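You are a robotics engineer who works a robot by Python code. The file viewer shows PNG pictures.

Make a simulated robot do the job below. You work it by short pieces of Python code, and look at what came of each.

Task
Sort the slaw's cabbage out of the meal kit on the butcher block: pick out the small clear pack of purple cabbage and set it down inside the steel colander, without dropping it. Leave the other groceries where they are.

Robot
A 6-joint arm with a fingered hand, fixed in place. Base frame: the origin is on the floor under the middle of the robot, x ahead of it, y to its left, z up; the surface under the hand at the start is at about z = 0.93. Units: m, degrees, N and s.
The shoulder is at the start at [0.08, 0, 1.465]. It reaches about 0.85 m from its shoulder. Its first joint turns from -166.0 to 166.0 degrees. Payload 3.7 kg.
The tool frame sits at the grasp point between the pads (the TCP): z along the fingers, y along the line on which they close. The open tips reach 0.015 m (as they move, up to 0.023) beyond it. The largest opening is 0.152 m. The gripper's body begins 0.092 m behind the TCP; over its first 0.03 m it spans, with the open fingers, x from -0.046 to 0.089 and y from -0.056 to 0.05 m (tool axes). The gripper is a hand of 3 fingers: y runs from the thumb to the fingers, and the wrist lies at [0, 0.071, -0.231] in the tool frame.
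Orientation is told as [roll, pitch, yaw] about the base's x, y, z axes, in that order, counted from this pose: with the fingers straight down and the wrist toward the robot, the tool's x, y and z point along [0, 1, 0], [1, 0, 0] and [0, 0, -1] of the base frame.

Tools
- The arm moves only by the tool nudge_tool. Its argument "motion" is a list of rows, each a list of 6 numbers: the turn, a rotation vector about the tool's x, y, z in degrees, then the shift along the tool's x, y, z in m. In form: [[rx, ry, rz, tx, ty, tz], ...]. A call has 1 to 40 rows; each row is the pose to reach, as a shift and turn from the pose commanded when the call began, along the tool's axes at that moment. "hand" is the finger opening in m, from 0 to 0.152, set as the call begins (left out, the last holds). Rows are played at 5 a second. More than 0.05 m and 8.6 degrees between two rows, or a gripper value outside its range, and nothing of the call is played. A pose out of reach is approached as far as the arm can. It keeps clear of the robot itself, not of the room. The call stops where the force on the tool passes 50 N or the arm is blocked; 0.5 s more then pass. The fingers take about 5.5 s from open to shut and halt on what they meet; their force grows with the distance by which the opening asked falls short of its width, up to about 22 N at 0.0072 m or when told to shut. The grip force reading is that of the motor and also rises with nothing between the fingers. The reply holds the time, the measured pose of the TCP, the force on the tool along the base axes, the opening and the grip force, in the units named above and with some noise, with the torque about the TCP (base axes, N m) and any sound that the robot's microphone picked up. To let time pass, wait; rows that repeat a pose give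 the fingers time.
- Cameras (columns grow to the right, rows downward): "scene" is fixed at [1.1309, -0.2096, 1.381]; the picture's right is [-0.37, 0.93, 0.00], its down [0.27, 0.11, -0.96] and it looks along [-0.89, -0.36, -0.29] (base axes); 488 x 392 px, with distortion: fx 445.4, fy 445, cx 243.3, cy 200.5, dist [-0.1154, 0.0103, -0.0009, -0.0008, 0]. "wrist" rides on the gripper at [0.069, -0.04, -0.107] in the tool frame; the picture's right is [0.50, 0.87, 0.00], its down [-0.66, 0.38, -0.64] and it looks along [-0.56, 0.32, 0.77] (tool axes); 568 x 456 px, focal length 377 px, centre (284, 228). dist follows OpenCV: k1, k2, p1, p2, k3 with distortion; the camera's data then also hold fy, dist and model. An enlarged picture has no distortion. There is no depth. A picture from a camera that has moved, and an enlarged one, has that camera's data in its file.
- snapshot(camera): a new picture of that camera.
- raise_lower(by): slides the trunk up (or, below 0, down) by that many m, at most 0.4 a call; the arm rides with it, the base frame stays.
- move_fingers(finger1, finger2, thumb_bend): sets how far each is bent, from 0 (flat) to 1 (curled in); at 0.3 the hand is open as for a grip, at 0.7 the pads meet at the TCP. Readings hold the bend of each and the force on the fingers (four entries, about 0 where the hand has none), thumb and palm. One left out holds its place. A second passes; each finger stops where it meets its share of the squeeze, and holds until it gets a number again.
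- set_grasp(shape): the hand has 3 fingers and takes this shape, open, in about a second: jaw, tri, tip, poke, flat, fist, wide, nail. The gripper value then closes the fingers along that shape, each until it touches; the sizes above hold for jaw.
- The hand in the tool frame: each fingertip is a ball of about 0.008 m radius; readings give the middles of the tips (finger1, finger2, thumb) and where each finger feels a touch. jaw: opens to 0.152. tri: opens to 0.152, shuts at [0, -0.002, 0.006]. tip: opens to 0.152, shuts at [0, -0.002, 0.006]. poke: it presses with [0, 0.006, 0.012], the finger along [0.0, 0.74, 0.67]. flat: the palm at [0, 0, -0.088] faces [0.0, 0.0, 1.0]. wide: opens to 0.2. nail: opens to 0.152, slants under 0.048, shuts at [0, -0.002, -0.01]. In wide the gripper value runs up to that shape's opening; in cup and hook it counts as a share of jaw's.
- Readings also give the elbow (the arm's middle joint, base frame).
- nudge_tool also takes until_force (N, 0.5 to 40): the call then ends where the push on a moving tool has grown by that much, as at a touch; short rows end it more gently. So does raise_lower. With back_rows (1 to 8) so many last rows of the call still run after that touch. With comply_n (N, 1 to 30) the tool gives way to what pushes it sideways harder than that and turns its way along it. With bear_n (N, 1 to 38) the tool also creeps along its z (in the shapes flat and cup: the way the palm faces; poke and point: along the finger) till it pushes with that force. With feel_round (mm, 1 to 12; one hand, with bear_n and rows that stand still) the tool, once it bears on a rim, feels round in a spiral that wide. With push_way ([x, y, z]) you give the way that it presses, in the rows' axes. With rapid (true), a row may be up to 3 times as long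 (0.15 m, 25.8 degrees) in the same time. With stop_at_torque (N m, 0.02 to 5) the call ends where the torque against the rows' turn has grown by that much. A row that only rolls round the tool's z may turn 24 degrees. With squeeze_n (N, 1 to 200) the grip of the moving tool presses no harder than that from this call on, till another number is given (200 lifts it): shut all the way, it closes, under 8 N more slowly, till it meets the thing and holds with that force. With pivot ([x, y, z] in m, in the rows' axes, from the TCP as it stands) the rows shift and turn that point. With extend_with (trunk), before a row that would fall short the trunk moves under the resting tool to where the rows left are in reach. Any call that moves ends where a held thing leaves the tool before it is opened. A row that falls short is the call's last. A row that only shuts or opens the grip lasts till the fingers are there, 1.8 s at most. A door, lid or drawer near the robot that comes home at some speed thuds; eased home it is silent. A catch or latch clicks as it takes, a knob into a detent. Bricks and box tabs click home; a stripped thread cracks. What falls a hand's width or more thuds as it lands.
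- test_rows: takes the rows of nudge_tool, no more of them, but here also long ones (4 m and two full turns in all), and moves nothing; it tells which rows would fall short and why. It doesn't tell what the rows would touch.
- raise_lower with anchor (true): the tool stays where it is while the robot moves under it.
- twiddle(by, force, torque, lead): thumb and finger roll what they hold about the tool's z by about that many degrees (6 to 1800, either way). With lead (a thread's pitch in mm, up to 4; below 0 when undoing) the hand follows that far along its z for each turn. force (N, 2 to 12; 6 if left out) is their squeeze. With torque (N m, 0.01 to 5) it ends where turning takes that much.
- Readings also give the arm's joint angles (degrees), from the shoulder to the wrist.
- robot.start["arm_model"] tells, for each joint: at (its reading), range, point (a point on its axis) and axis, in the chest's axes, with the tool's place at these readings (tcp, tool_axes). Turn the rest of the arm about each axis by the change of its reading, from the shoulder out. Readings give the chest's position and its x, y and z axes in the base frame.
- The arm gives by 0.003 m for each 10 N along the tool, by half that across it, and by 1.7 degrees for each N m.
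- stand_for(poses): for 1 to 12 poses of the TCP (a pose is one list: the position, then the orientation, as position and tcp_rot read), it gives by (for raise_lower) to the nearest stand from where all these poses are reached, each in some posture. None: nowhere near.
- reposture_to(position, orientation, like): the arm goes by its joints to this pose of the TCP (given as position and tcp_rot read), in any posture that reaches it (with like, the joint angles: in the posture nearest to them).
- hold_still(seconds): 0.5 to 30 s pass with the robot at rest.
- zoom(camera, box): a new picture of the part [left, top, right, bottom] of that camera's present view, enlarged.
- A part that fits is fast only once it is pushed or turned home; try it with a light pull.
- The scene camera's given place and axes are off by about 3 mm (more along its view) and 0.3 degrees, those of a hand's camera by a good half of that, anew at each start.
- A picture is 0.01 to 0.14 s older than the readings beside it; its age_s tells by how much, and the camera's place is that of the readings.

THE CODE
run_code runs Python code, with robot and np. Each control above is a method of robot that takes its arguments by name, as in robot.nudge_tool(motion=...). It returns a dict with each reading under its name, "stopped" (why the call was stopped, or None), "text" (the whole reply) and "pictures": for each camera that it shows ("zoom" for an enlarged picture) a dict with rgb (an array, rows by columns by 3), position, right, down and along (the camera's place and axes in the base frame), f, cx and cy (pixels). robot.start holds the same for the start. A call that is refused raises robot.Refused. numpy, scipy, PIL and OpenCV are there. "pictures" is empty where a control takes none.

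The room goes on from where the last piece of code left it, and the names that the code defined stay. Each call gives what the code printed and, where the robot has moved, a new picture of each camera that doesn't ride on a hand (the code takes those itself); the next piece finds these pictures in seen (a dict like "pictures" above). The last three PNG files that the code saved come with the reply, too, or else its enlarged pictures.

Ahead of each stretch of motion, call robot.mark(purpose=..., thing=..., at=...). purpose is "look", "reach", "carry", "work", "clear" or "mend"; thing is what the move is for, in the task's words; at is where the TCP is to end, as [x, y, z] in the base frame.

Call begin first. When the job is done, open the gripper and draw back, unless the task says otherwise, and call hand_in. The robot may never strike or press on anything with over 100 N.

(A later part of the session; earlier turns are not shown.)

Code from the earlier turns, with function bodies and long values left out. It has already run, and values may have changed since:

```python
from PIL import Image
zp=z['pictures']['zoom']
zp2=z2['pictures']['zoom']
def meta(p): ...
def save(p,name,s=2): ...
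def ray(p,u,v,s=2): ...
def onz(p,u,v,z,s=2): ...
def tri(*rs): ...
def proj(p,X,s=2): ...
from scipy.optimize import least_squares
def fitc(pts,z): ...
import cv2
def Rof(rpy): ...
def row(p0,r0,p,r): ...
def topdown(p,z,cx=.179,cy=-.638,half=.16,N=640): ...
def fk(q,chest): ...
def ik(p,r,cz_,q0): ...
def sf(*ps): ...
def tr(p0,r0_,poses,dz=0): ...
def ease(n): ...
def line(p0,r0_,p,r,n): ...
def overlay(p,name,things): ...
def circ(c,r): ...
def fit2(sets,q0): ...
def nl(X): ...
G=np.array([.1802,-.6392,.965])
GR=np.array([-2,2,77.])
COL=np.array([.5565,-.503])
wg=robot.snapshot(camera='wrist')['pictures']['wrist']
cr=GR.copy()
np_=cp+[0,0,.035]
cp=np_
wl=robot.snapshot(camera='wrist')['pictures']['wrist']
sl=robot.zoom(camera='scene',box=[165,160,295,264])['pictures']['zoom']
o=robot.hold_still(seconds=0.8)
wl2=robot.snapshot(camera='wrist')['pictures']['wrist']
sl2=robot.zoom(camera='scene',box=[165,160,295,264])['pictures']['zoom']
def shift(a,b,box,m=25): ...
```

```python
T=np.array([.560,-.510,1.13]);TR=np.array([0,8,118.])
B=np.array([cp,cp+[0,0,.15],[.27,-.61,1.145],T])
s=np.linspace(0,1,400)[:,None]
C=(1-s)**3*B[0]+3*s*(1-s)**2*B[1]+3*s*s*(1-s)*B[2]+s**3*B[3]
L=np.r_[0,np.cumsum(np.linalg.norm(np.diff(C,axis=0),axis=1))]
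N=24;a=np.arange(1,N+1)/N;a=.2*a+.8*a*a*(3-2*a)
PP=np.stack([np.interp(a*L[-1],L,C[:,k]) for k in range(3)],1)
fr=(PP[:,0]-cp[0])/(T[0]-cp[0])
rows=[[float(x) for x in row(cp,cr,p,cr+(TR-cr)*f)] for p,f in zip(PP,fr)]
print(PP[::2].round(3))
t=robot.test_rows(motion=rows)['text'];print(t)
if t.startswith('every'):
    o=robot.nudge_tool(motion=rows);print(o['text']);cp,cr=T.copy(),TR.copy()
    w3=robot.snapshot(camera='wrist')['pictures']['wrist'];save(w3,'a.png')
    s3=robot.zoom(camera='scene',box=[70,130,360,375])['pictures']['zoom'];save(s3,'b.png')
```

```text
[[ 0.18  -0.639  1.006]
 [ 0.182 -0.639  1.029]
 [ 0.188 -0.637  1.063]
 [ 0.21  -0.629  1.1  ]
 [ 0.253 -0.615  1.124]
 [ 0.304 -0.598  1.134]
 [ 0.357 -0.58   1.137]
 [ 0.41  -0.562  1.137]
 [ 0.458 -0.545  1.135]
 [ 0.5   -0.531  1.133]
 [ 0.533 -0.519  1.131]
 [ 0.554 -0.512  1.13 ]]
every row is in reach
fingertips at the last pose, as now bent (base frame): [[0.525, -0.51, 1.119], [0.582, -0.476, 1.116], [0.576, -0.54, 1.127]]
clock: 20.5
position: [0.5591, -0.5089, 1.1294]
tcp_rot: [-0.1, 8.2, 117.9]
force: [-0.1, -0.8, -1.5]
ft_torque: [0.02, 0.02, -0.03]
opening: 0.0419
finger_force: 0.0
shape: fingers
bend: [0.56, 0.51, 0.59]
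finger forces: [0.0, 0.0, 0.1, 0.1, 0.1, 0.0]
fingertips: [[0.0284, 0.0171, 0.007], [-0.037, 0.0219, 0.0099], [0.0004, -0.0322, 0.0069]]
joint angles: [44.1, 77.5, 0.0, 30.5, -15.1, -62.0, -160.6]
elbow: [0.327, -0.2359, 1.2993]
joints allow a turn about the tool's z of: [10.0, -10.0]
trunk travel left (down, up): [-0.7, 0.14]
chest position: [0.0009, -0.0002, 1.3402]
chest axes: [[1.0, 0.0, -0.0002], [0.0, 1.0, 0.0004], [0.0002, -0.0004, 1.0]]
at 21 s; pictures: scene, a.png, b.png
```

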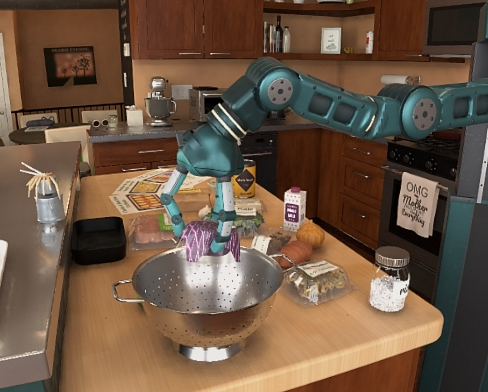

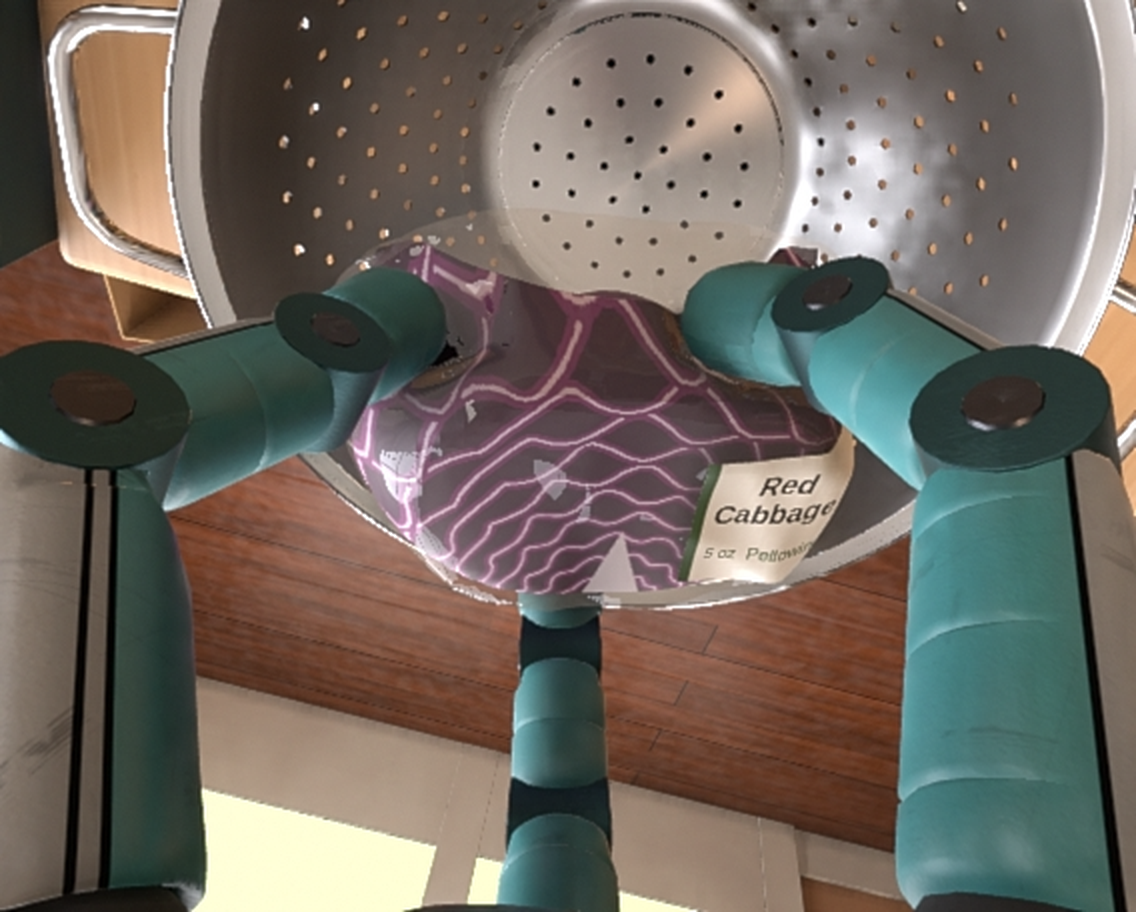

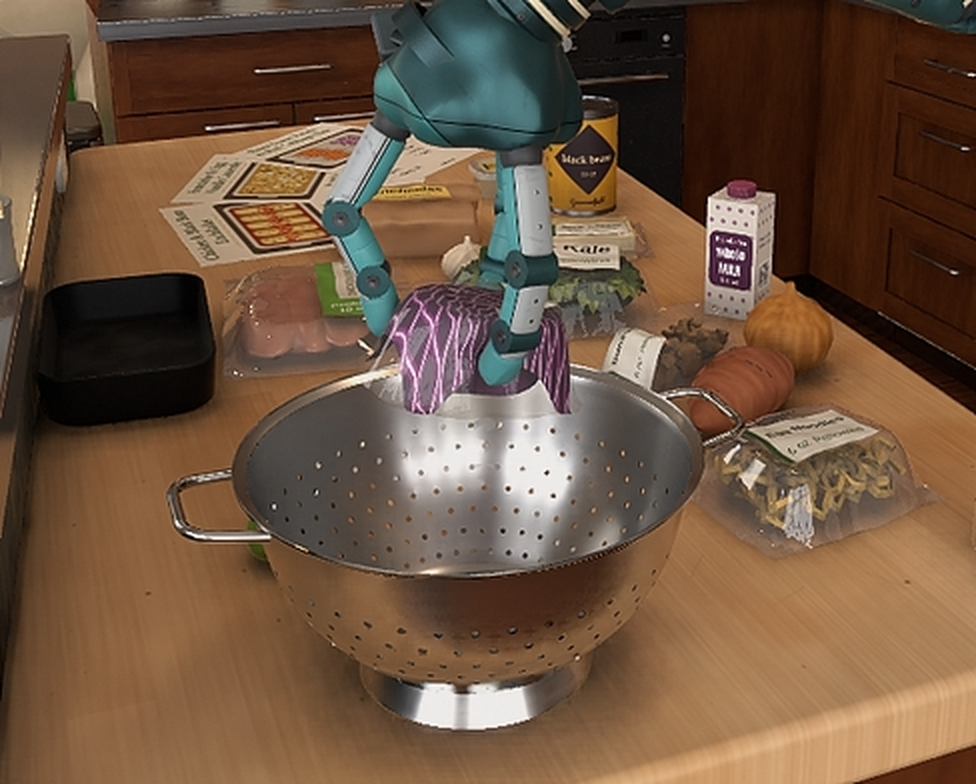

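```python
bot=[(502,165),(535,62),(640,13),(745,55),(783,160),(750,250),(545,265)]
for z in (.95,.96,.97):
    P=np.array([onz(w3,u,v,z)[:2] for u,v in bot])
    r=least_squares(lambda q:np.linalg.norm(P-q[:2],axis=1)-q[2],[*P.mean(0),.05]);print(z,r.x.round(4))
    if z==.96: cb=r.x[:2]
if np.linalg.norm(cb-COL)<.012:
    o=robot.raise_lower(by=-0.145,until_force=2.5);print(o['text'])
    w4=robot.snapshot(camera='wrist')['pictures']['wrist'];save(w4,'a.png')
    s4=robot.zoom(camera='scene',box=[70,130,360,375])['pictures']['zoom'];save(s4,'b.png')
```

```text
0.95 [ 0.5609 -0.5002  0.0523]
0.96 [ 0.5592 -0.5024  0.0505]
0.97 [ 0.5575 -0.5045  0.0487]
clock: 30.4
position: [0.5594, -0.5099, 0.9941]
tcp_rot: [-0.1, 8.1, 117.9]
force: [1.8, -1.2, 1.3]
ft_torque: [0.08, 0.02, 0.03]
opening: 0.0393
finger_force: 0.0
shape: fingers
bend: [0.58, 0.51, 0.59]
finger forces: [0.1, 0.0, 0.0, 0.0, 0.1, 0.0]
fingertips: [[0.0268, 0.0158, 0.0068], [-0.0362, 0.0216, 0.0095], [0.0001, -0.0308, 0.0066]]
joint angles: [44.2, 77.5, 0.0, 30.2, -15.0, -61.9, -160.6]
elbow: [0.3234, -0.2368, 1.1676]
trunk travel left (down, up): [-0.565, 0.275]
chest position: [0.001, -0.0012, 1.2055]
chest axes: [[1.0, 0.0, 0.0], [0.0, 1.0, 0.0003], [0.0, -0.0003, 1.0]]
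stopped: the force on the tool changed by as much as was asked; the commanded pose is now the measured one
at 30 s; pictures: scene, a.png, b.png
```

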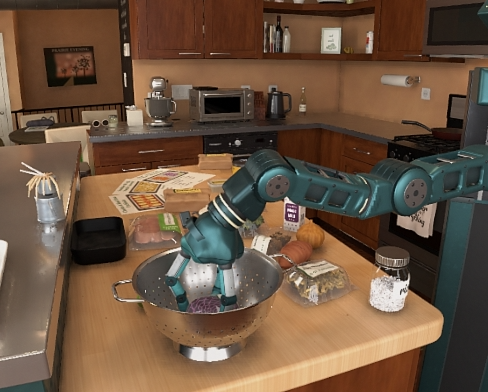

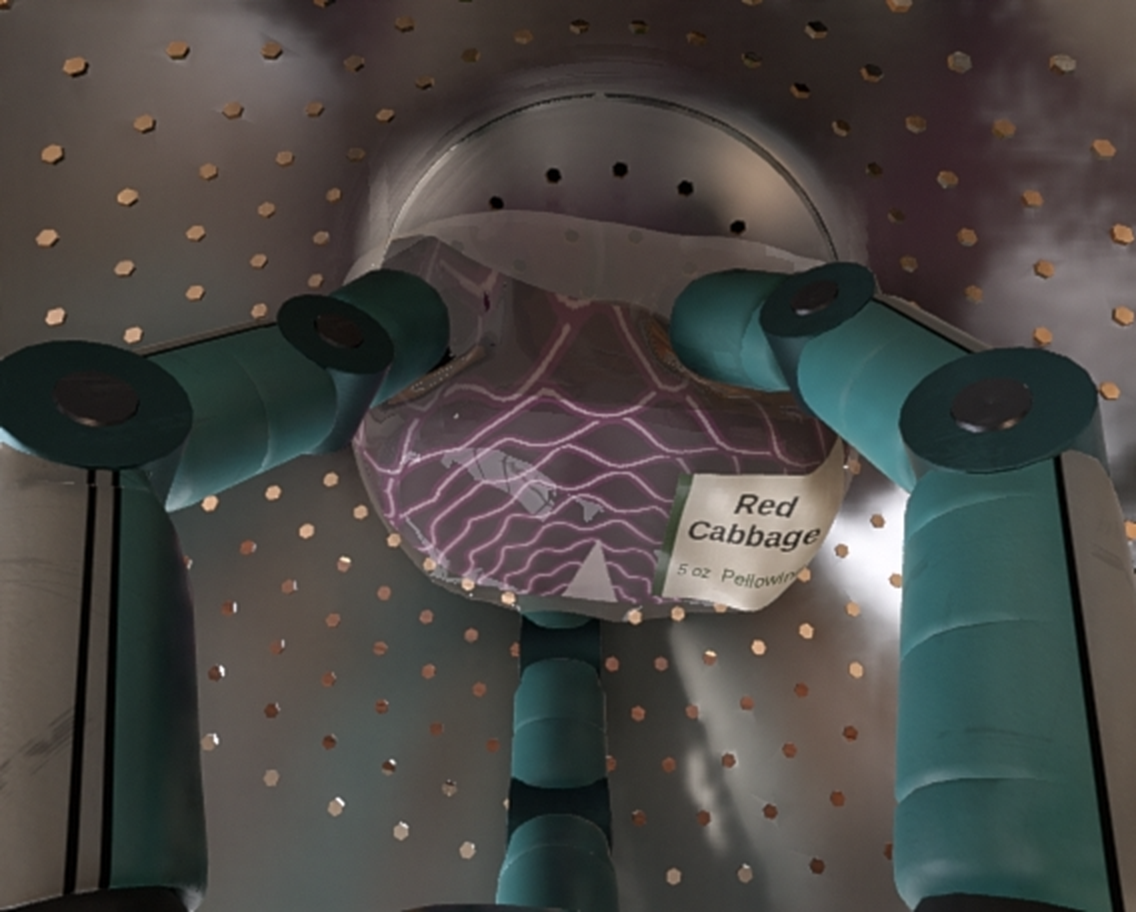

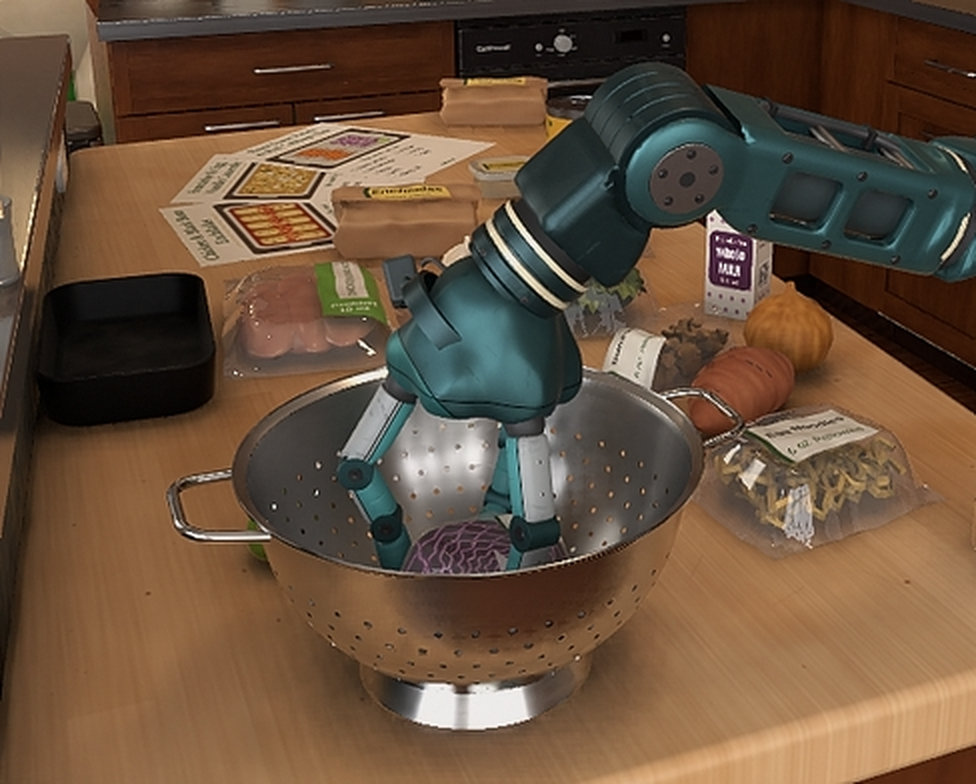

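```python
cp=np.array(o['position']);cr=np.array(o['tcp_rot'])
END=np.array([.50,-.455,1.19])
robot.mark(purpose='clear',thing='small clear pack of purple cabbage',at=END.tolist())
o=robot.move_fingers(finger1=0.39,finger2=0.43,thumb_bend=0.39);print(o['text'])
w5=robot.snapshot(camera='wrist')['pictures']['wrist'];save(w5,'a.png')
B=np.array([cp,cp+[0,0,.12],cp+[-.01,.01,.16],END])
C=(1-s)**3*B[0]+3*s*(1-s)**2*B[1]+3*s*s*(1-s)*B[2]+s**3*B[3]
L=np.r_[0,np.cumsum(np.linalg.norm(np.diff(C,axis=0),axis=1))]
N=12;a=np.arange(1,N+1)/N;a=.2*a+.8*a*a*(3-2*a)
PP=np.stack([np.interp(a*L[-1],L,C[:,k]) for k in range(3)],1)
rows=[[float(x) for x in row(cp,cr,p,cr)] for p in PP]
print(PP.round(3));print(robot.test_rows(motion=rows)['text'])
```

```text
clock: 31.7
position: [0.5597, -0.5099, 0.9942]
tcp_rot: [-0.1, 8.2, 117.9]
force: [1.3, 0.3, -0.3]
mean force: [0.38, -0.47, 0.32]
ft_torque: [-0.01, 0.02, 0.03]
opening: 0.0872
finger_force: 0.0
shape: fingers
bend: [0.45, 0.45, 0.45]
finger forces: [0.1, 0.1, 0.0, 0.0, 0.0, 0.0]
fingertips: [[0.0461, 0.0266, 0.009], [-0.0489, 0.0279, 0.0071], [0.0002, -0.064, 0.0088]]
joint angles: [44.2, 77.4, 0.0, 30.5, -15.0, -61.9, -160.6]
elbow: [0.3242, -0.2362, 1.1638]
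trunk travel left (down, up): [-0.565, 0.275]
chest position: [0.001, -0.0011, 1.2053]
chest axes: [[1.0, 0.0, 0.0], [0.0, 1.0, 0.0001], [0.0, -0.0001, 1.0]]
[[ 0.559 -0.51   1.001]
 [ 0.559 -0.51   1.015]
 [ 0.559 -0.509  1.034]
 [ 0.558 -0.509  1.056]
 [ 0.556 -0.507  1.081]
 [ 0.552 -0.503  1.107]
 [ 0.546 -0.497  1.131]
 [ 0.536 -0.488  1.152]
 [ 0.524 -0.477  1.168]
 [ 0.513 -0.467  1.179]
 [ 0.505 -0.459  1.186]
 [ 0.5   -0.455  1.19 ]]
every row is in reach
fingertips at the last pose, as now bent (base frame): [[0.446, -0.454, 1.176], [0.531, -0.408, 1.178], [0.53, -0.511, 1.191]]
at 32 s; pictures: scene, a.png
```

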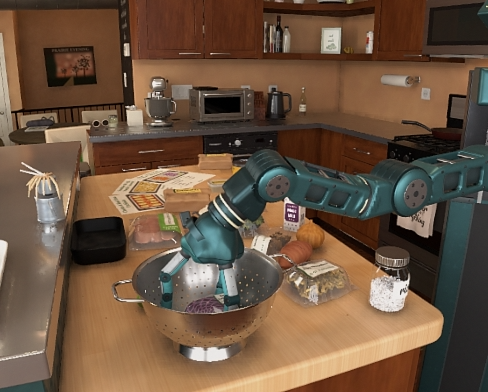

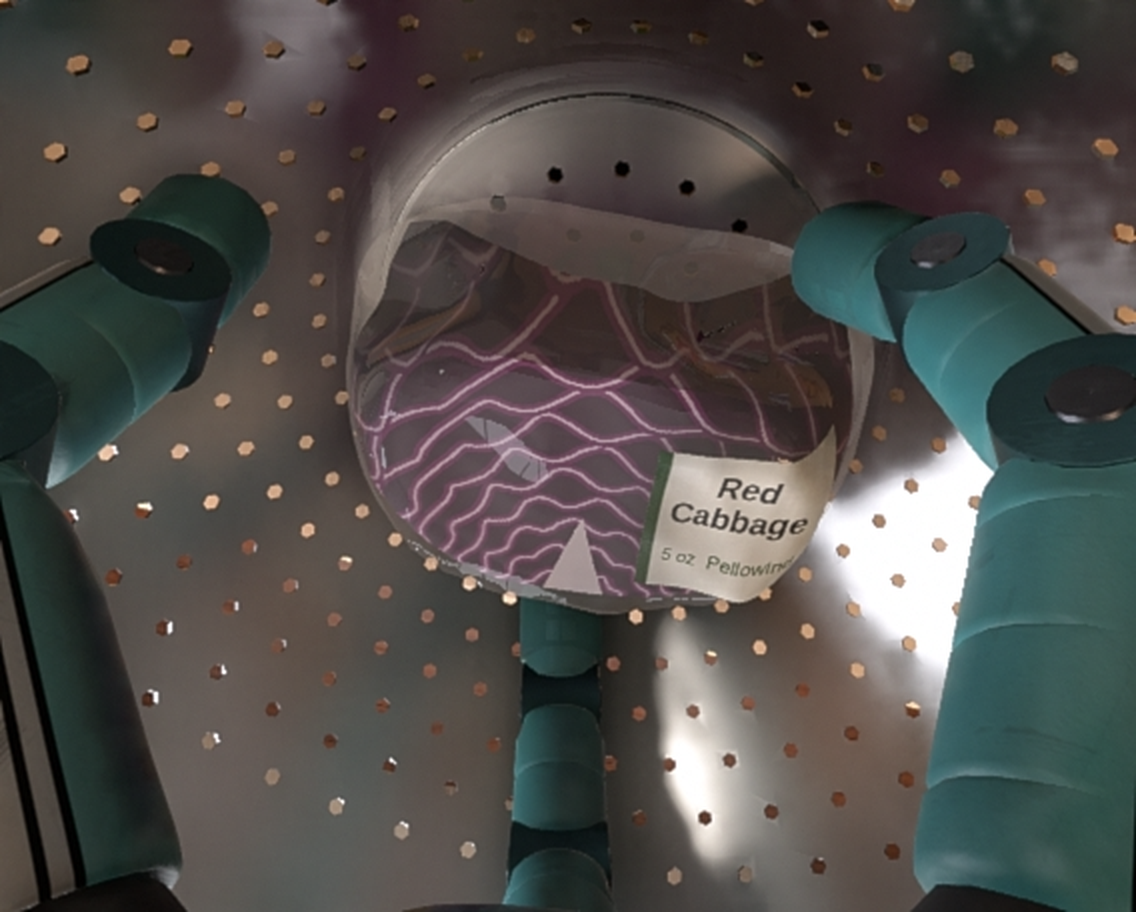

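```python
w5=robot.snapshot(camera='wrist')['pictures']['wrist'];save(w5,'a.png')
print(robot.test_rows(motion=[[0,0,0,0,0,0]])['text'])
```

```text
every row is in reach
fingertips at the last pose, as now bent (base frame): [[0.506, -0.509, 0.98], [0.59, -0.463, 0.982], [0.589, -0.567, 0.995]]
at 32 s; pictures: scene, a.png
```

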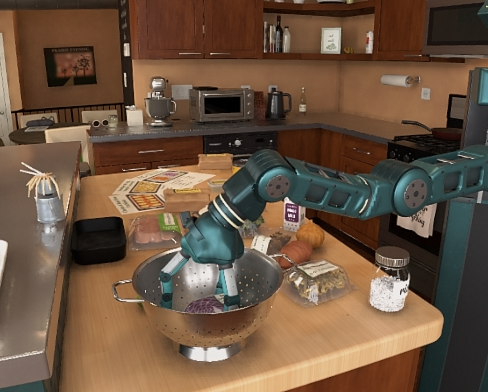

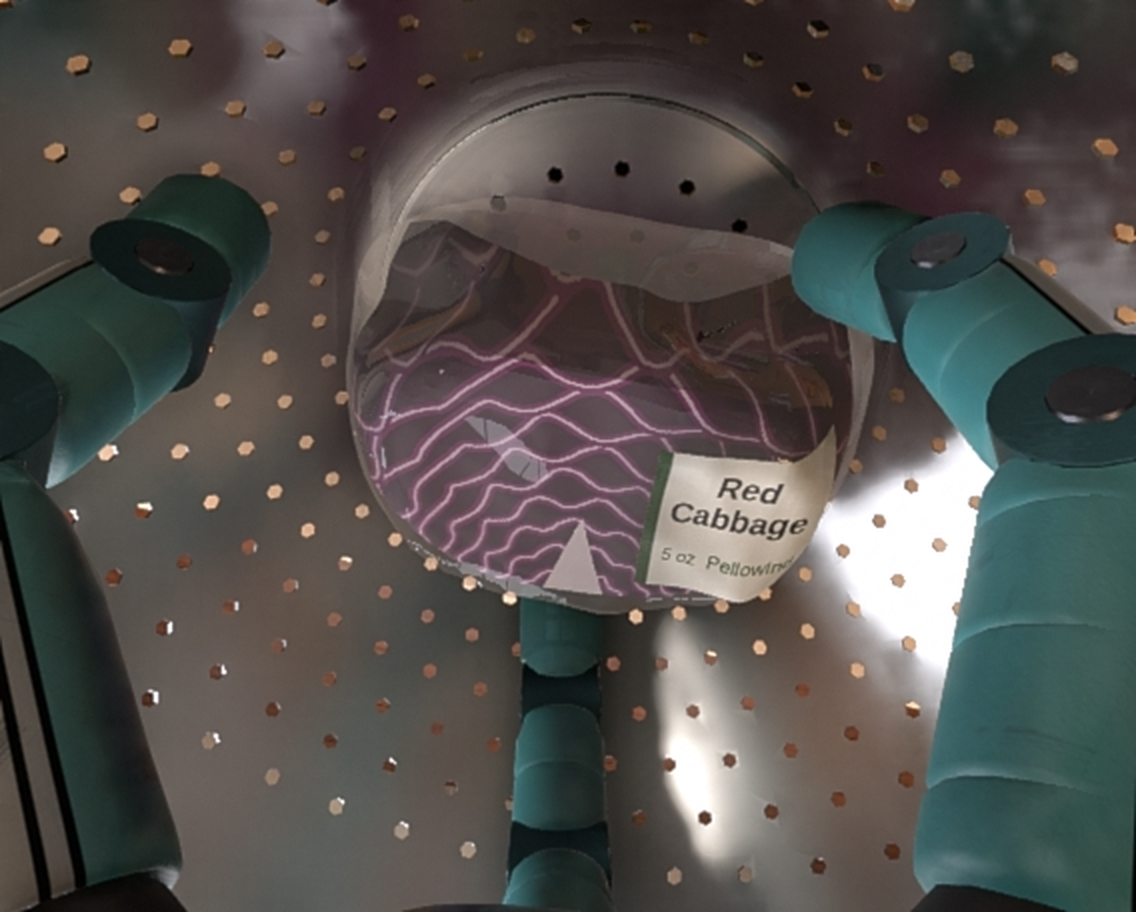

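```python
o=robot.nudge_tool(motion=rows,hand=0.135);print(o['text'])
w6=robot.snapshot(camera='wrist')['pictures']['wrist'];save(w6,'a.png')
e2=robot.zoom(camera='scene',box=[60,140,450,392])['pictures']['zoom']
e1=robot.zoom(camera='scene',box=[160,170,340,290])['pictures']['zoom']
Image.fromarray(np.vstack([np.hstack([zp2['rgb'],e2['rgb']]),np.hstack([zp['rgb'],e1['rgb']])])).save('b.png')
```

```text
clock: 34.6
position: [0.4998, -0.4561, 1.188]
tcp_rot: [-0.1, 8.3, 117.8]
force: [-1.0, 0.9, 0.2]
ft_torque: [-0.03, 0.02, 0.01]
opening: 0.133
finger_force: 0.1
shape: jaw
bend: [0.35, 0.35, 0.35]
finger forces: [0.0, 0.1, 0.0, 0.0, 0.1, 0.0]
fingertips: [[0.0659, 0.038, 0.0056], [-0.0642, 0.0387, 0.0056], [-0.0005, -0.0758, 0.006]]
joint angles: [44.4, 85.2, 0.0, 60.2, -13.2, -98.3, -169.9]
elbow: [0.3244, -0.2393, 1.2106]
joints allow a turn about the tool's z of: [50.0, 0.0]
trunk travel left (down, up): [-0.565, 0.275]
chest position: [0.0011, -0.0011, 1.2053]
chest axes: [[1.0, 0.0, -0.0001], [0.0, 1.0, 0.0002], [0.0001, -0.0002, 1.0]]
at 35 s; pictures: scene, a.png, b.png
```

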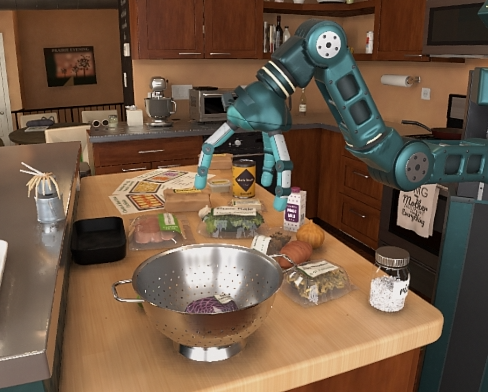

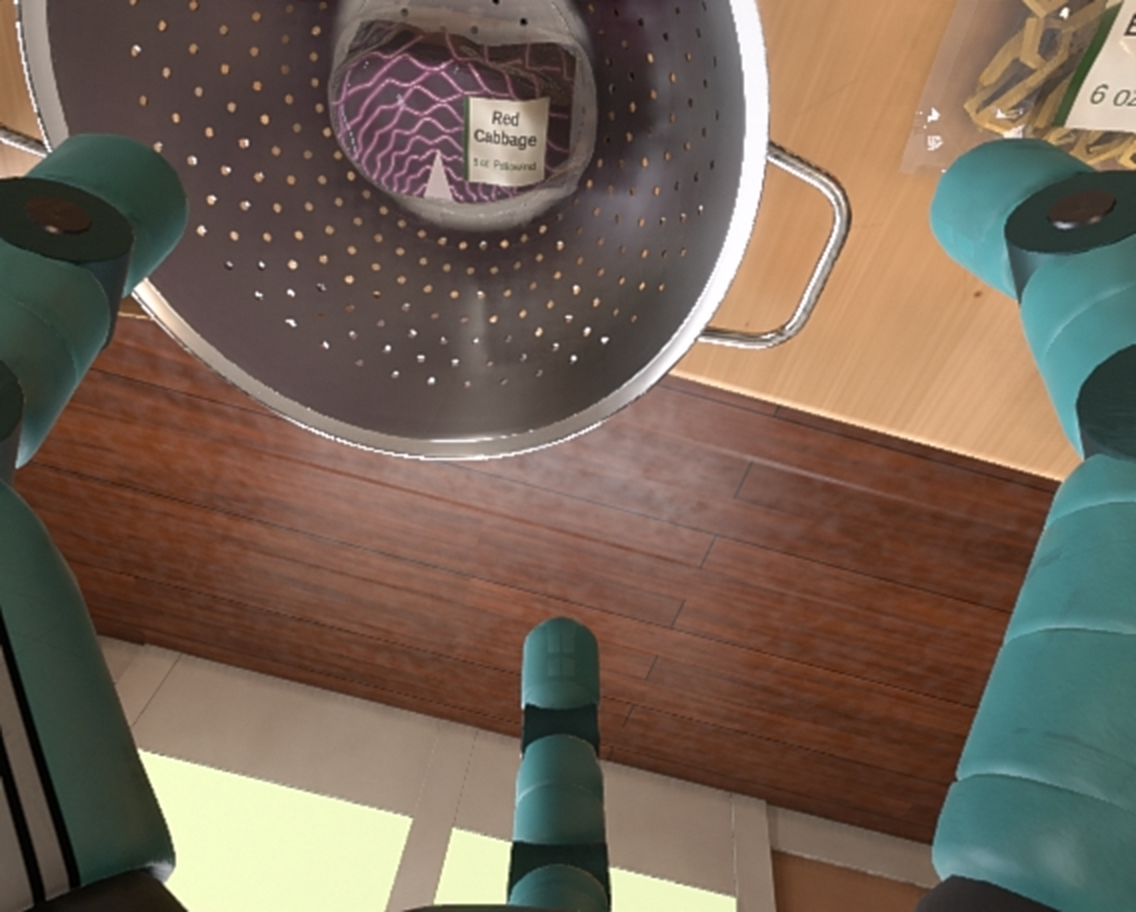

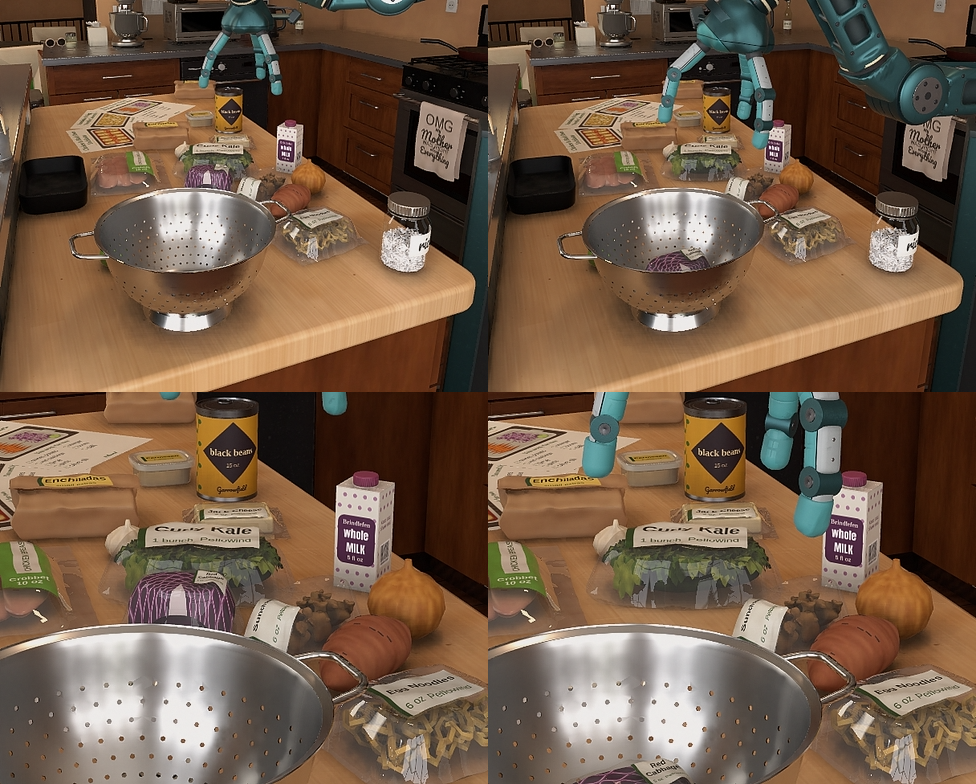

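Request:
hand_in()

```text
Handed in.
```

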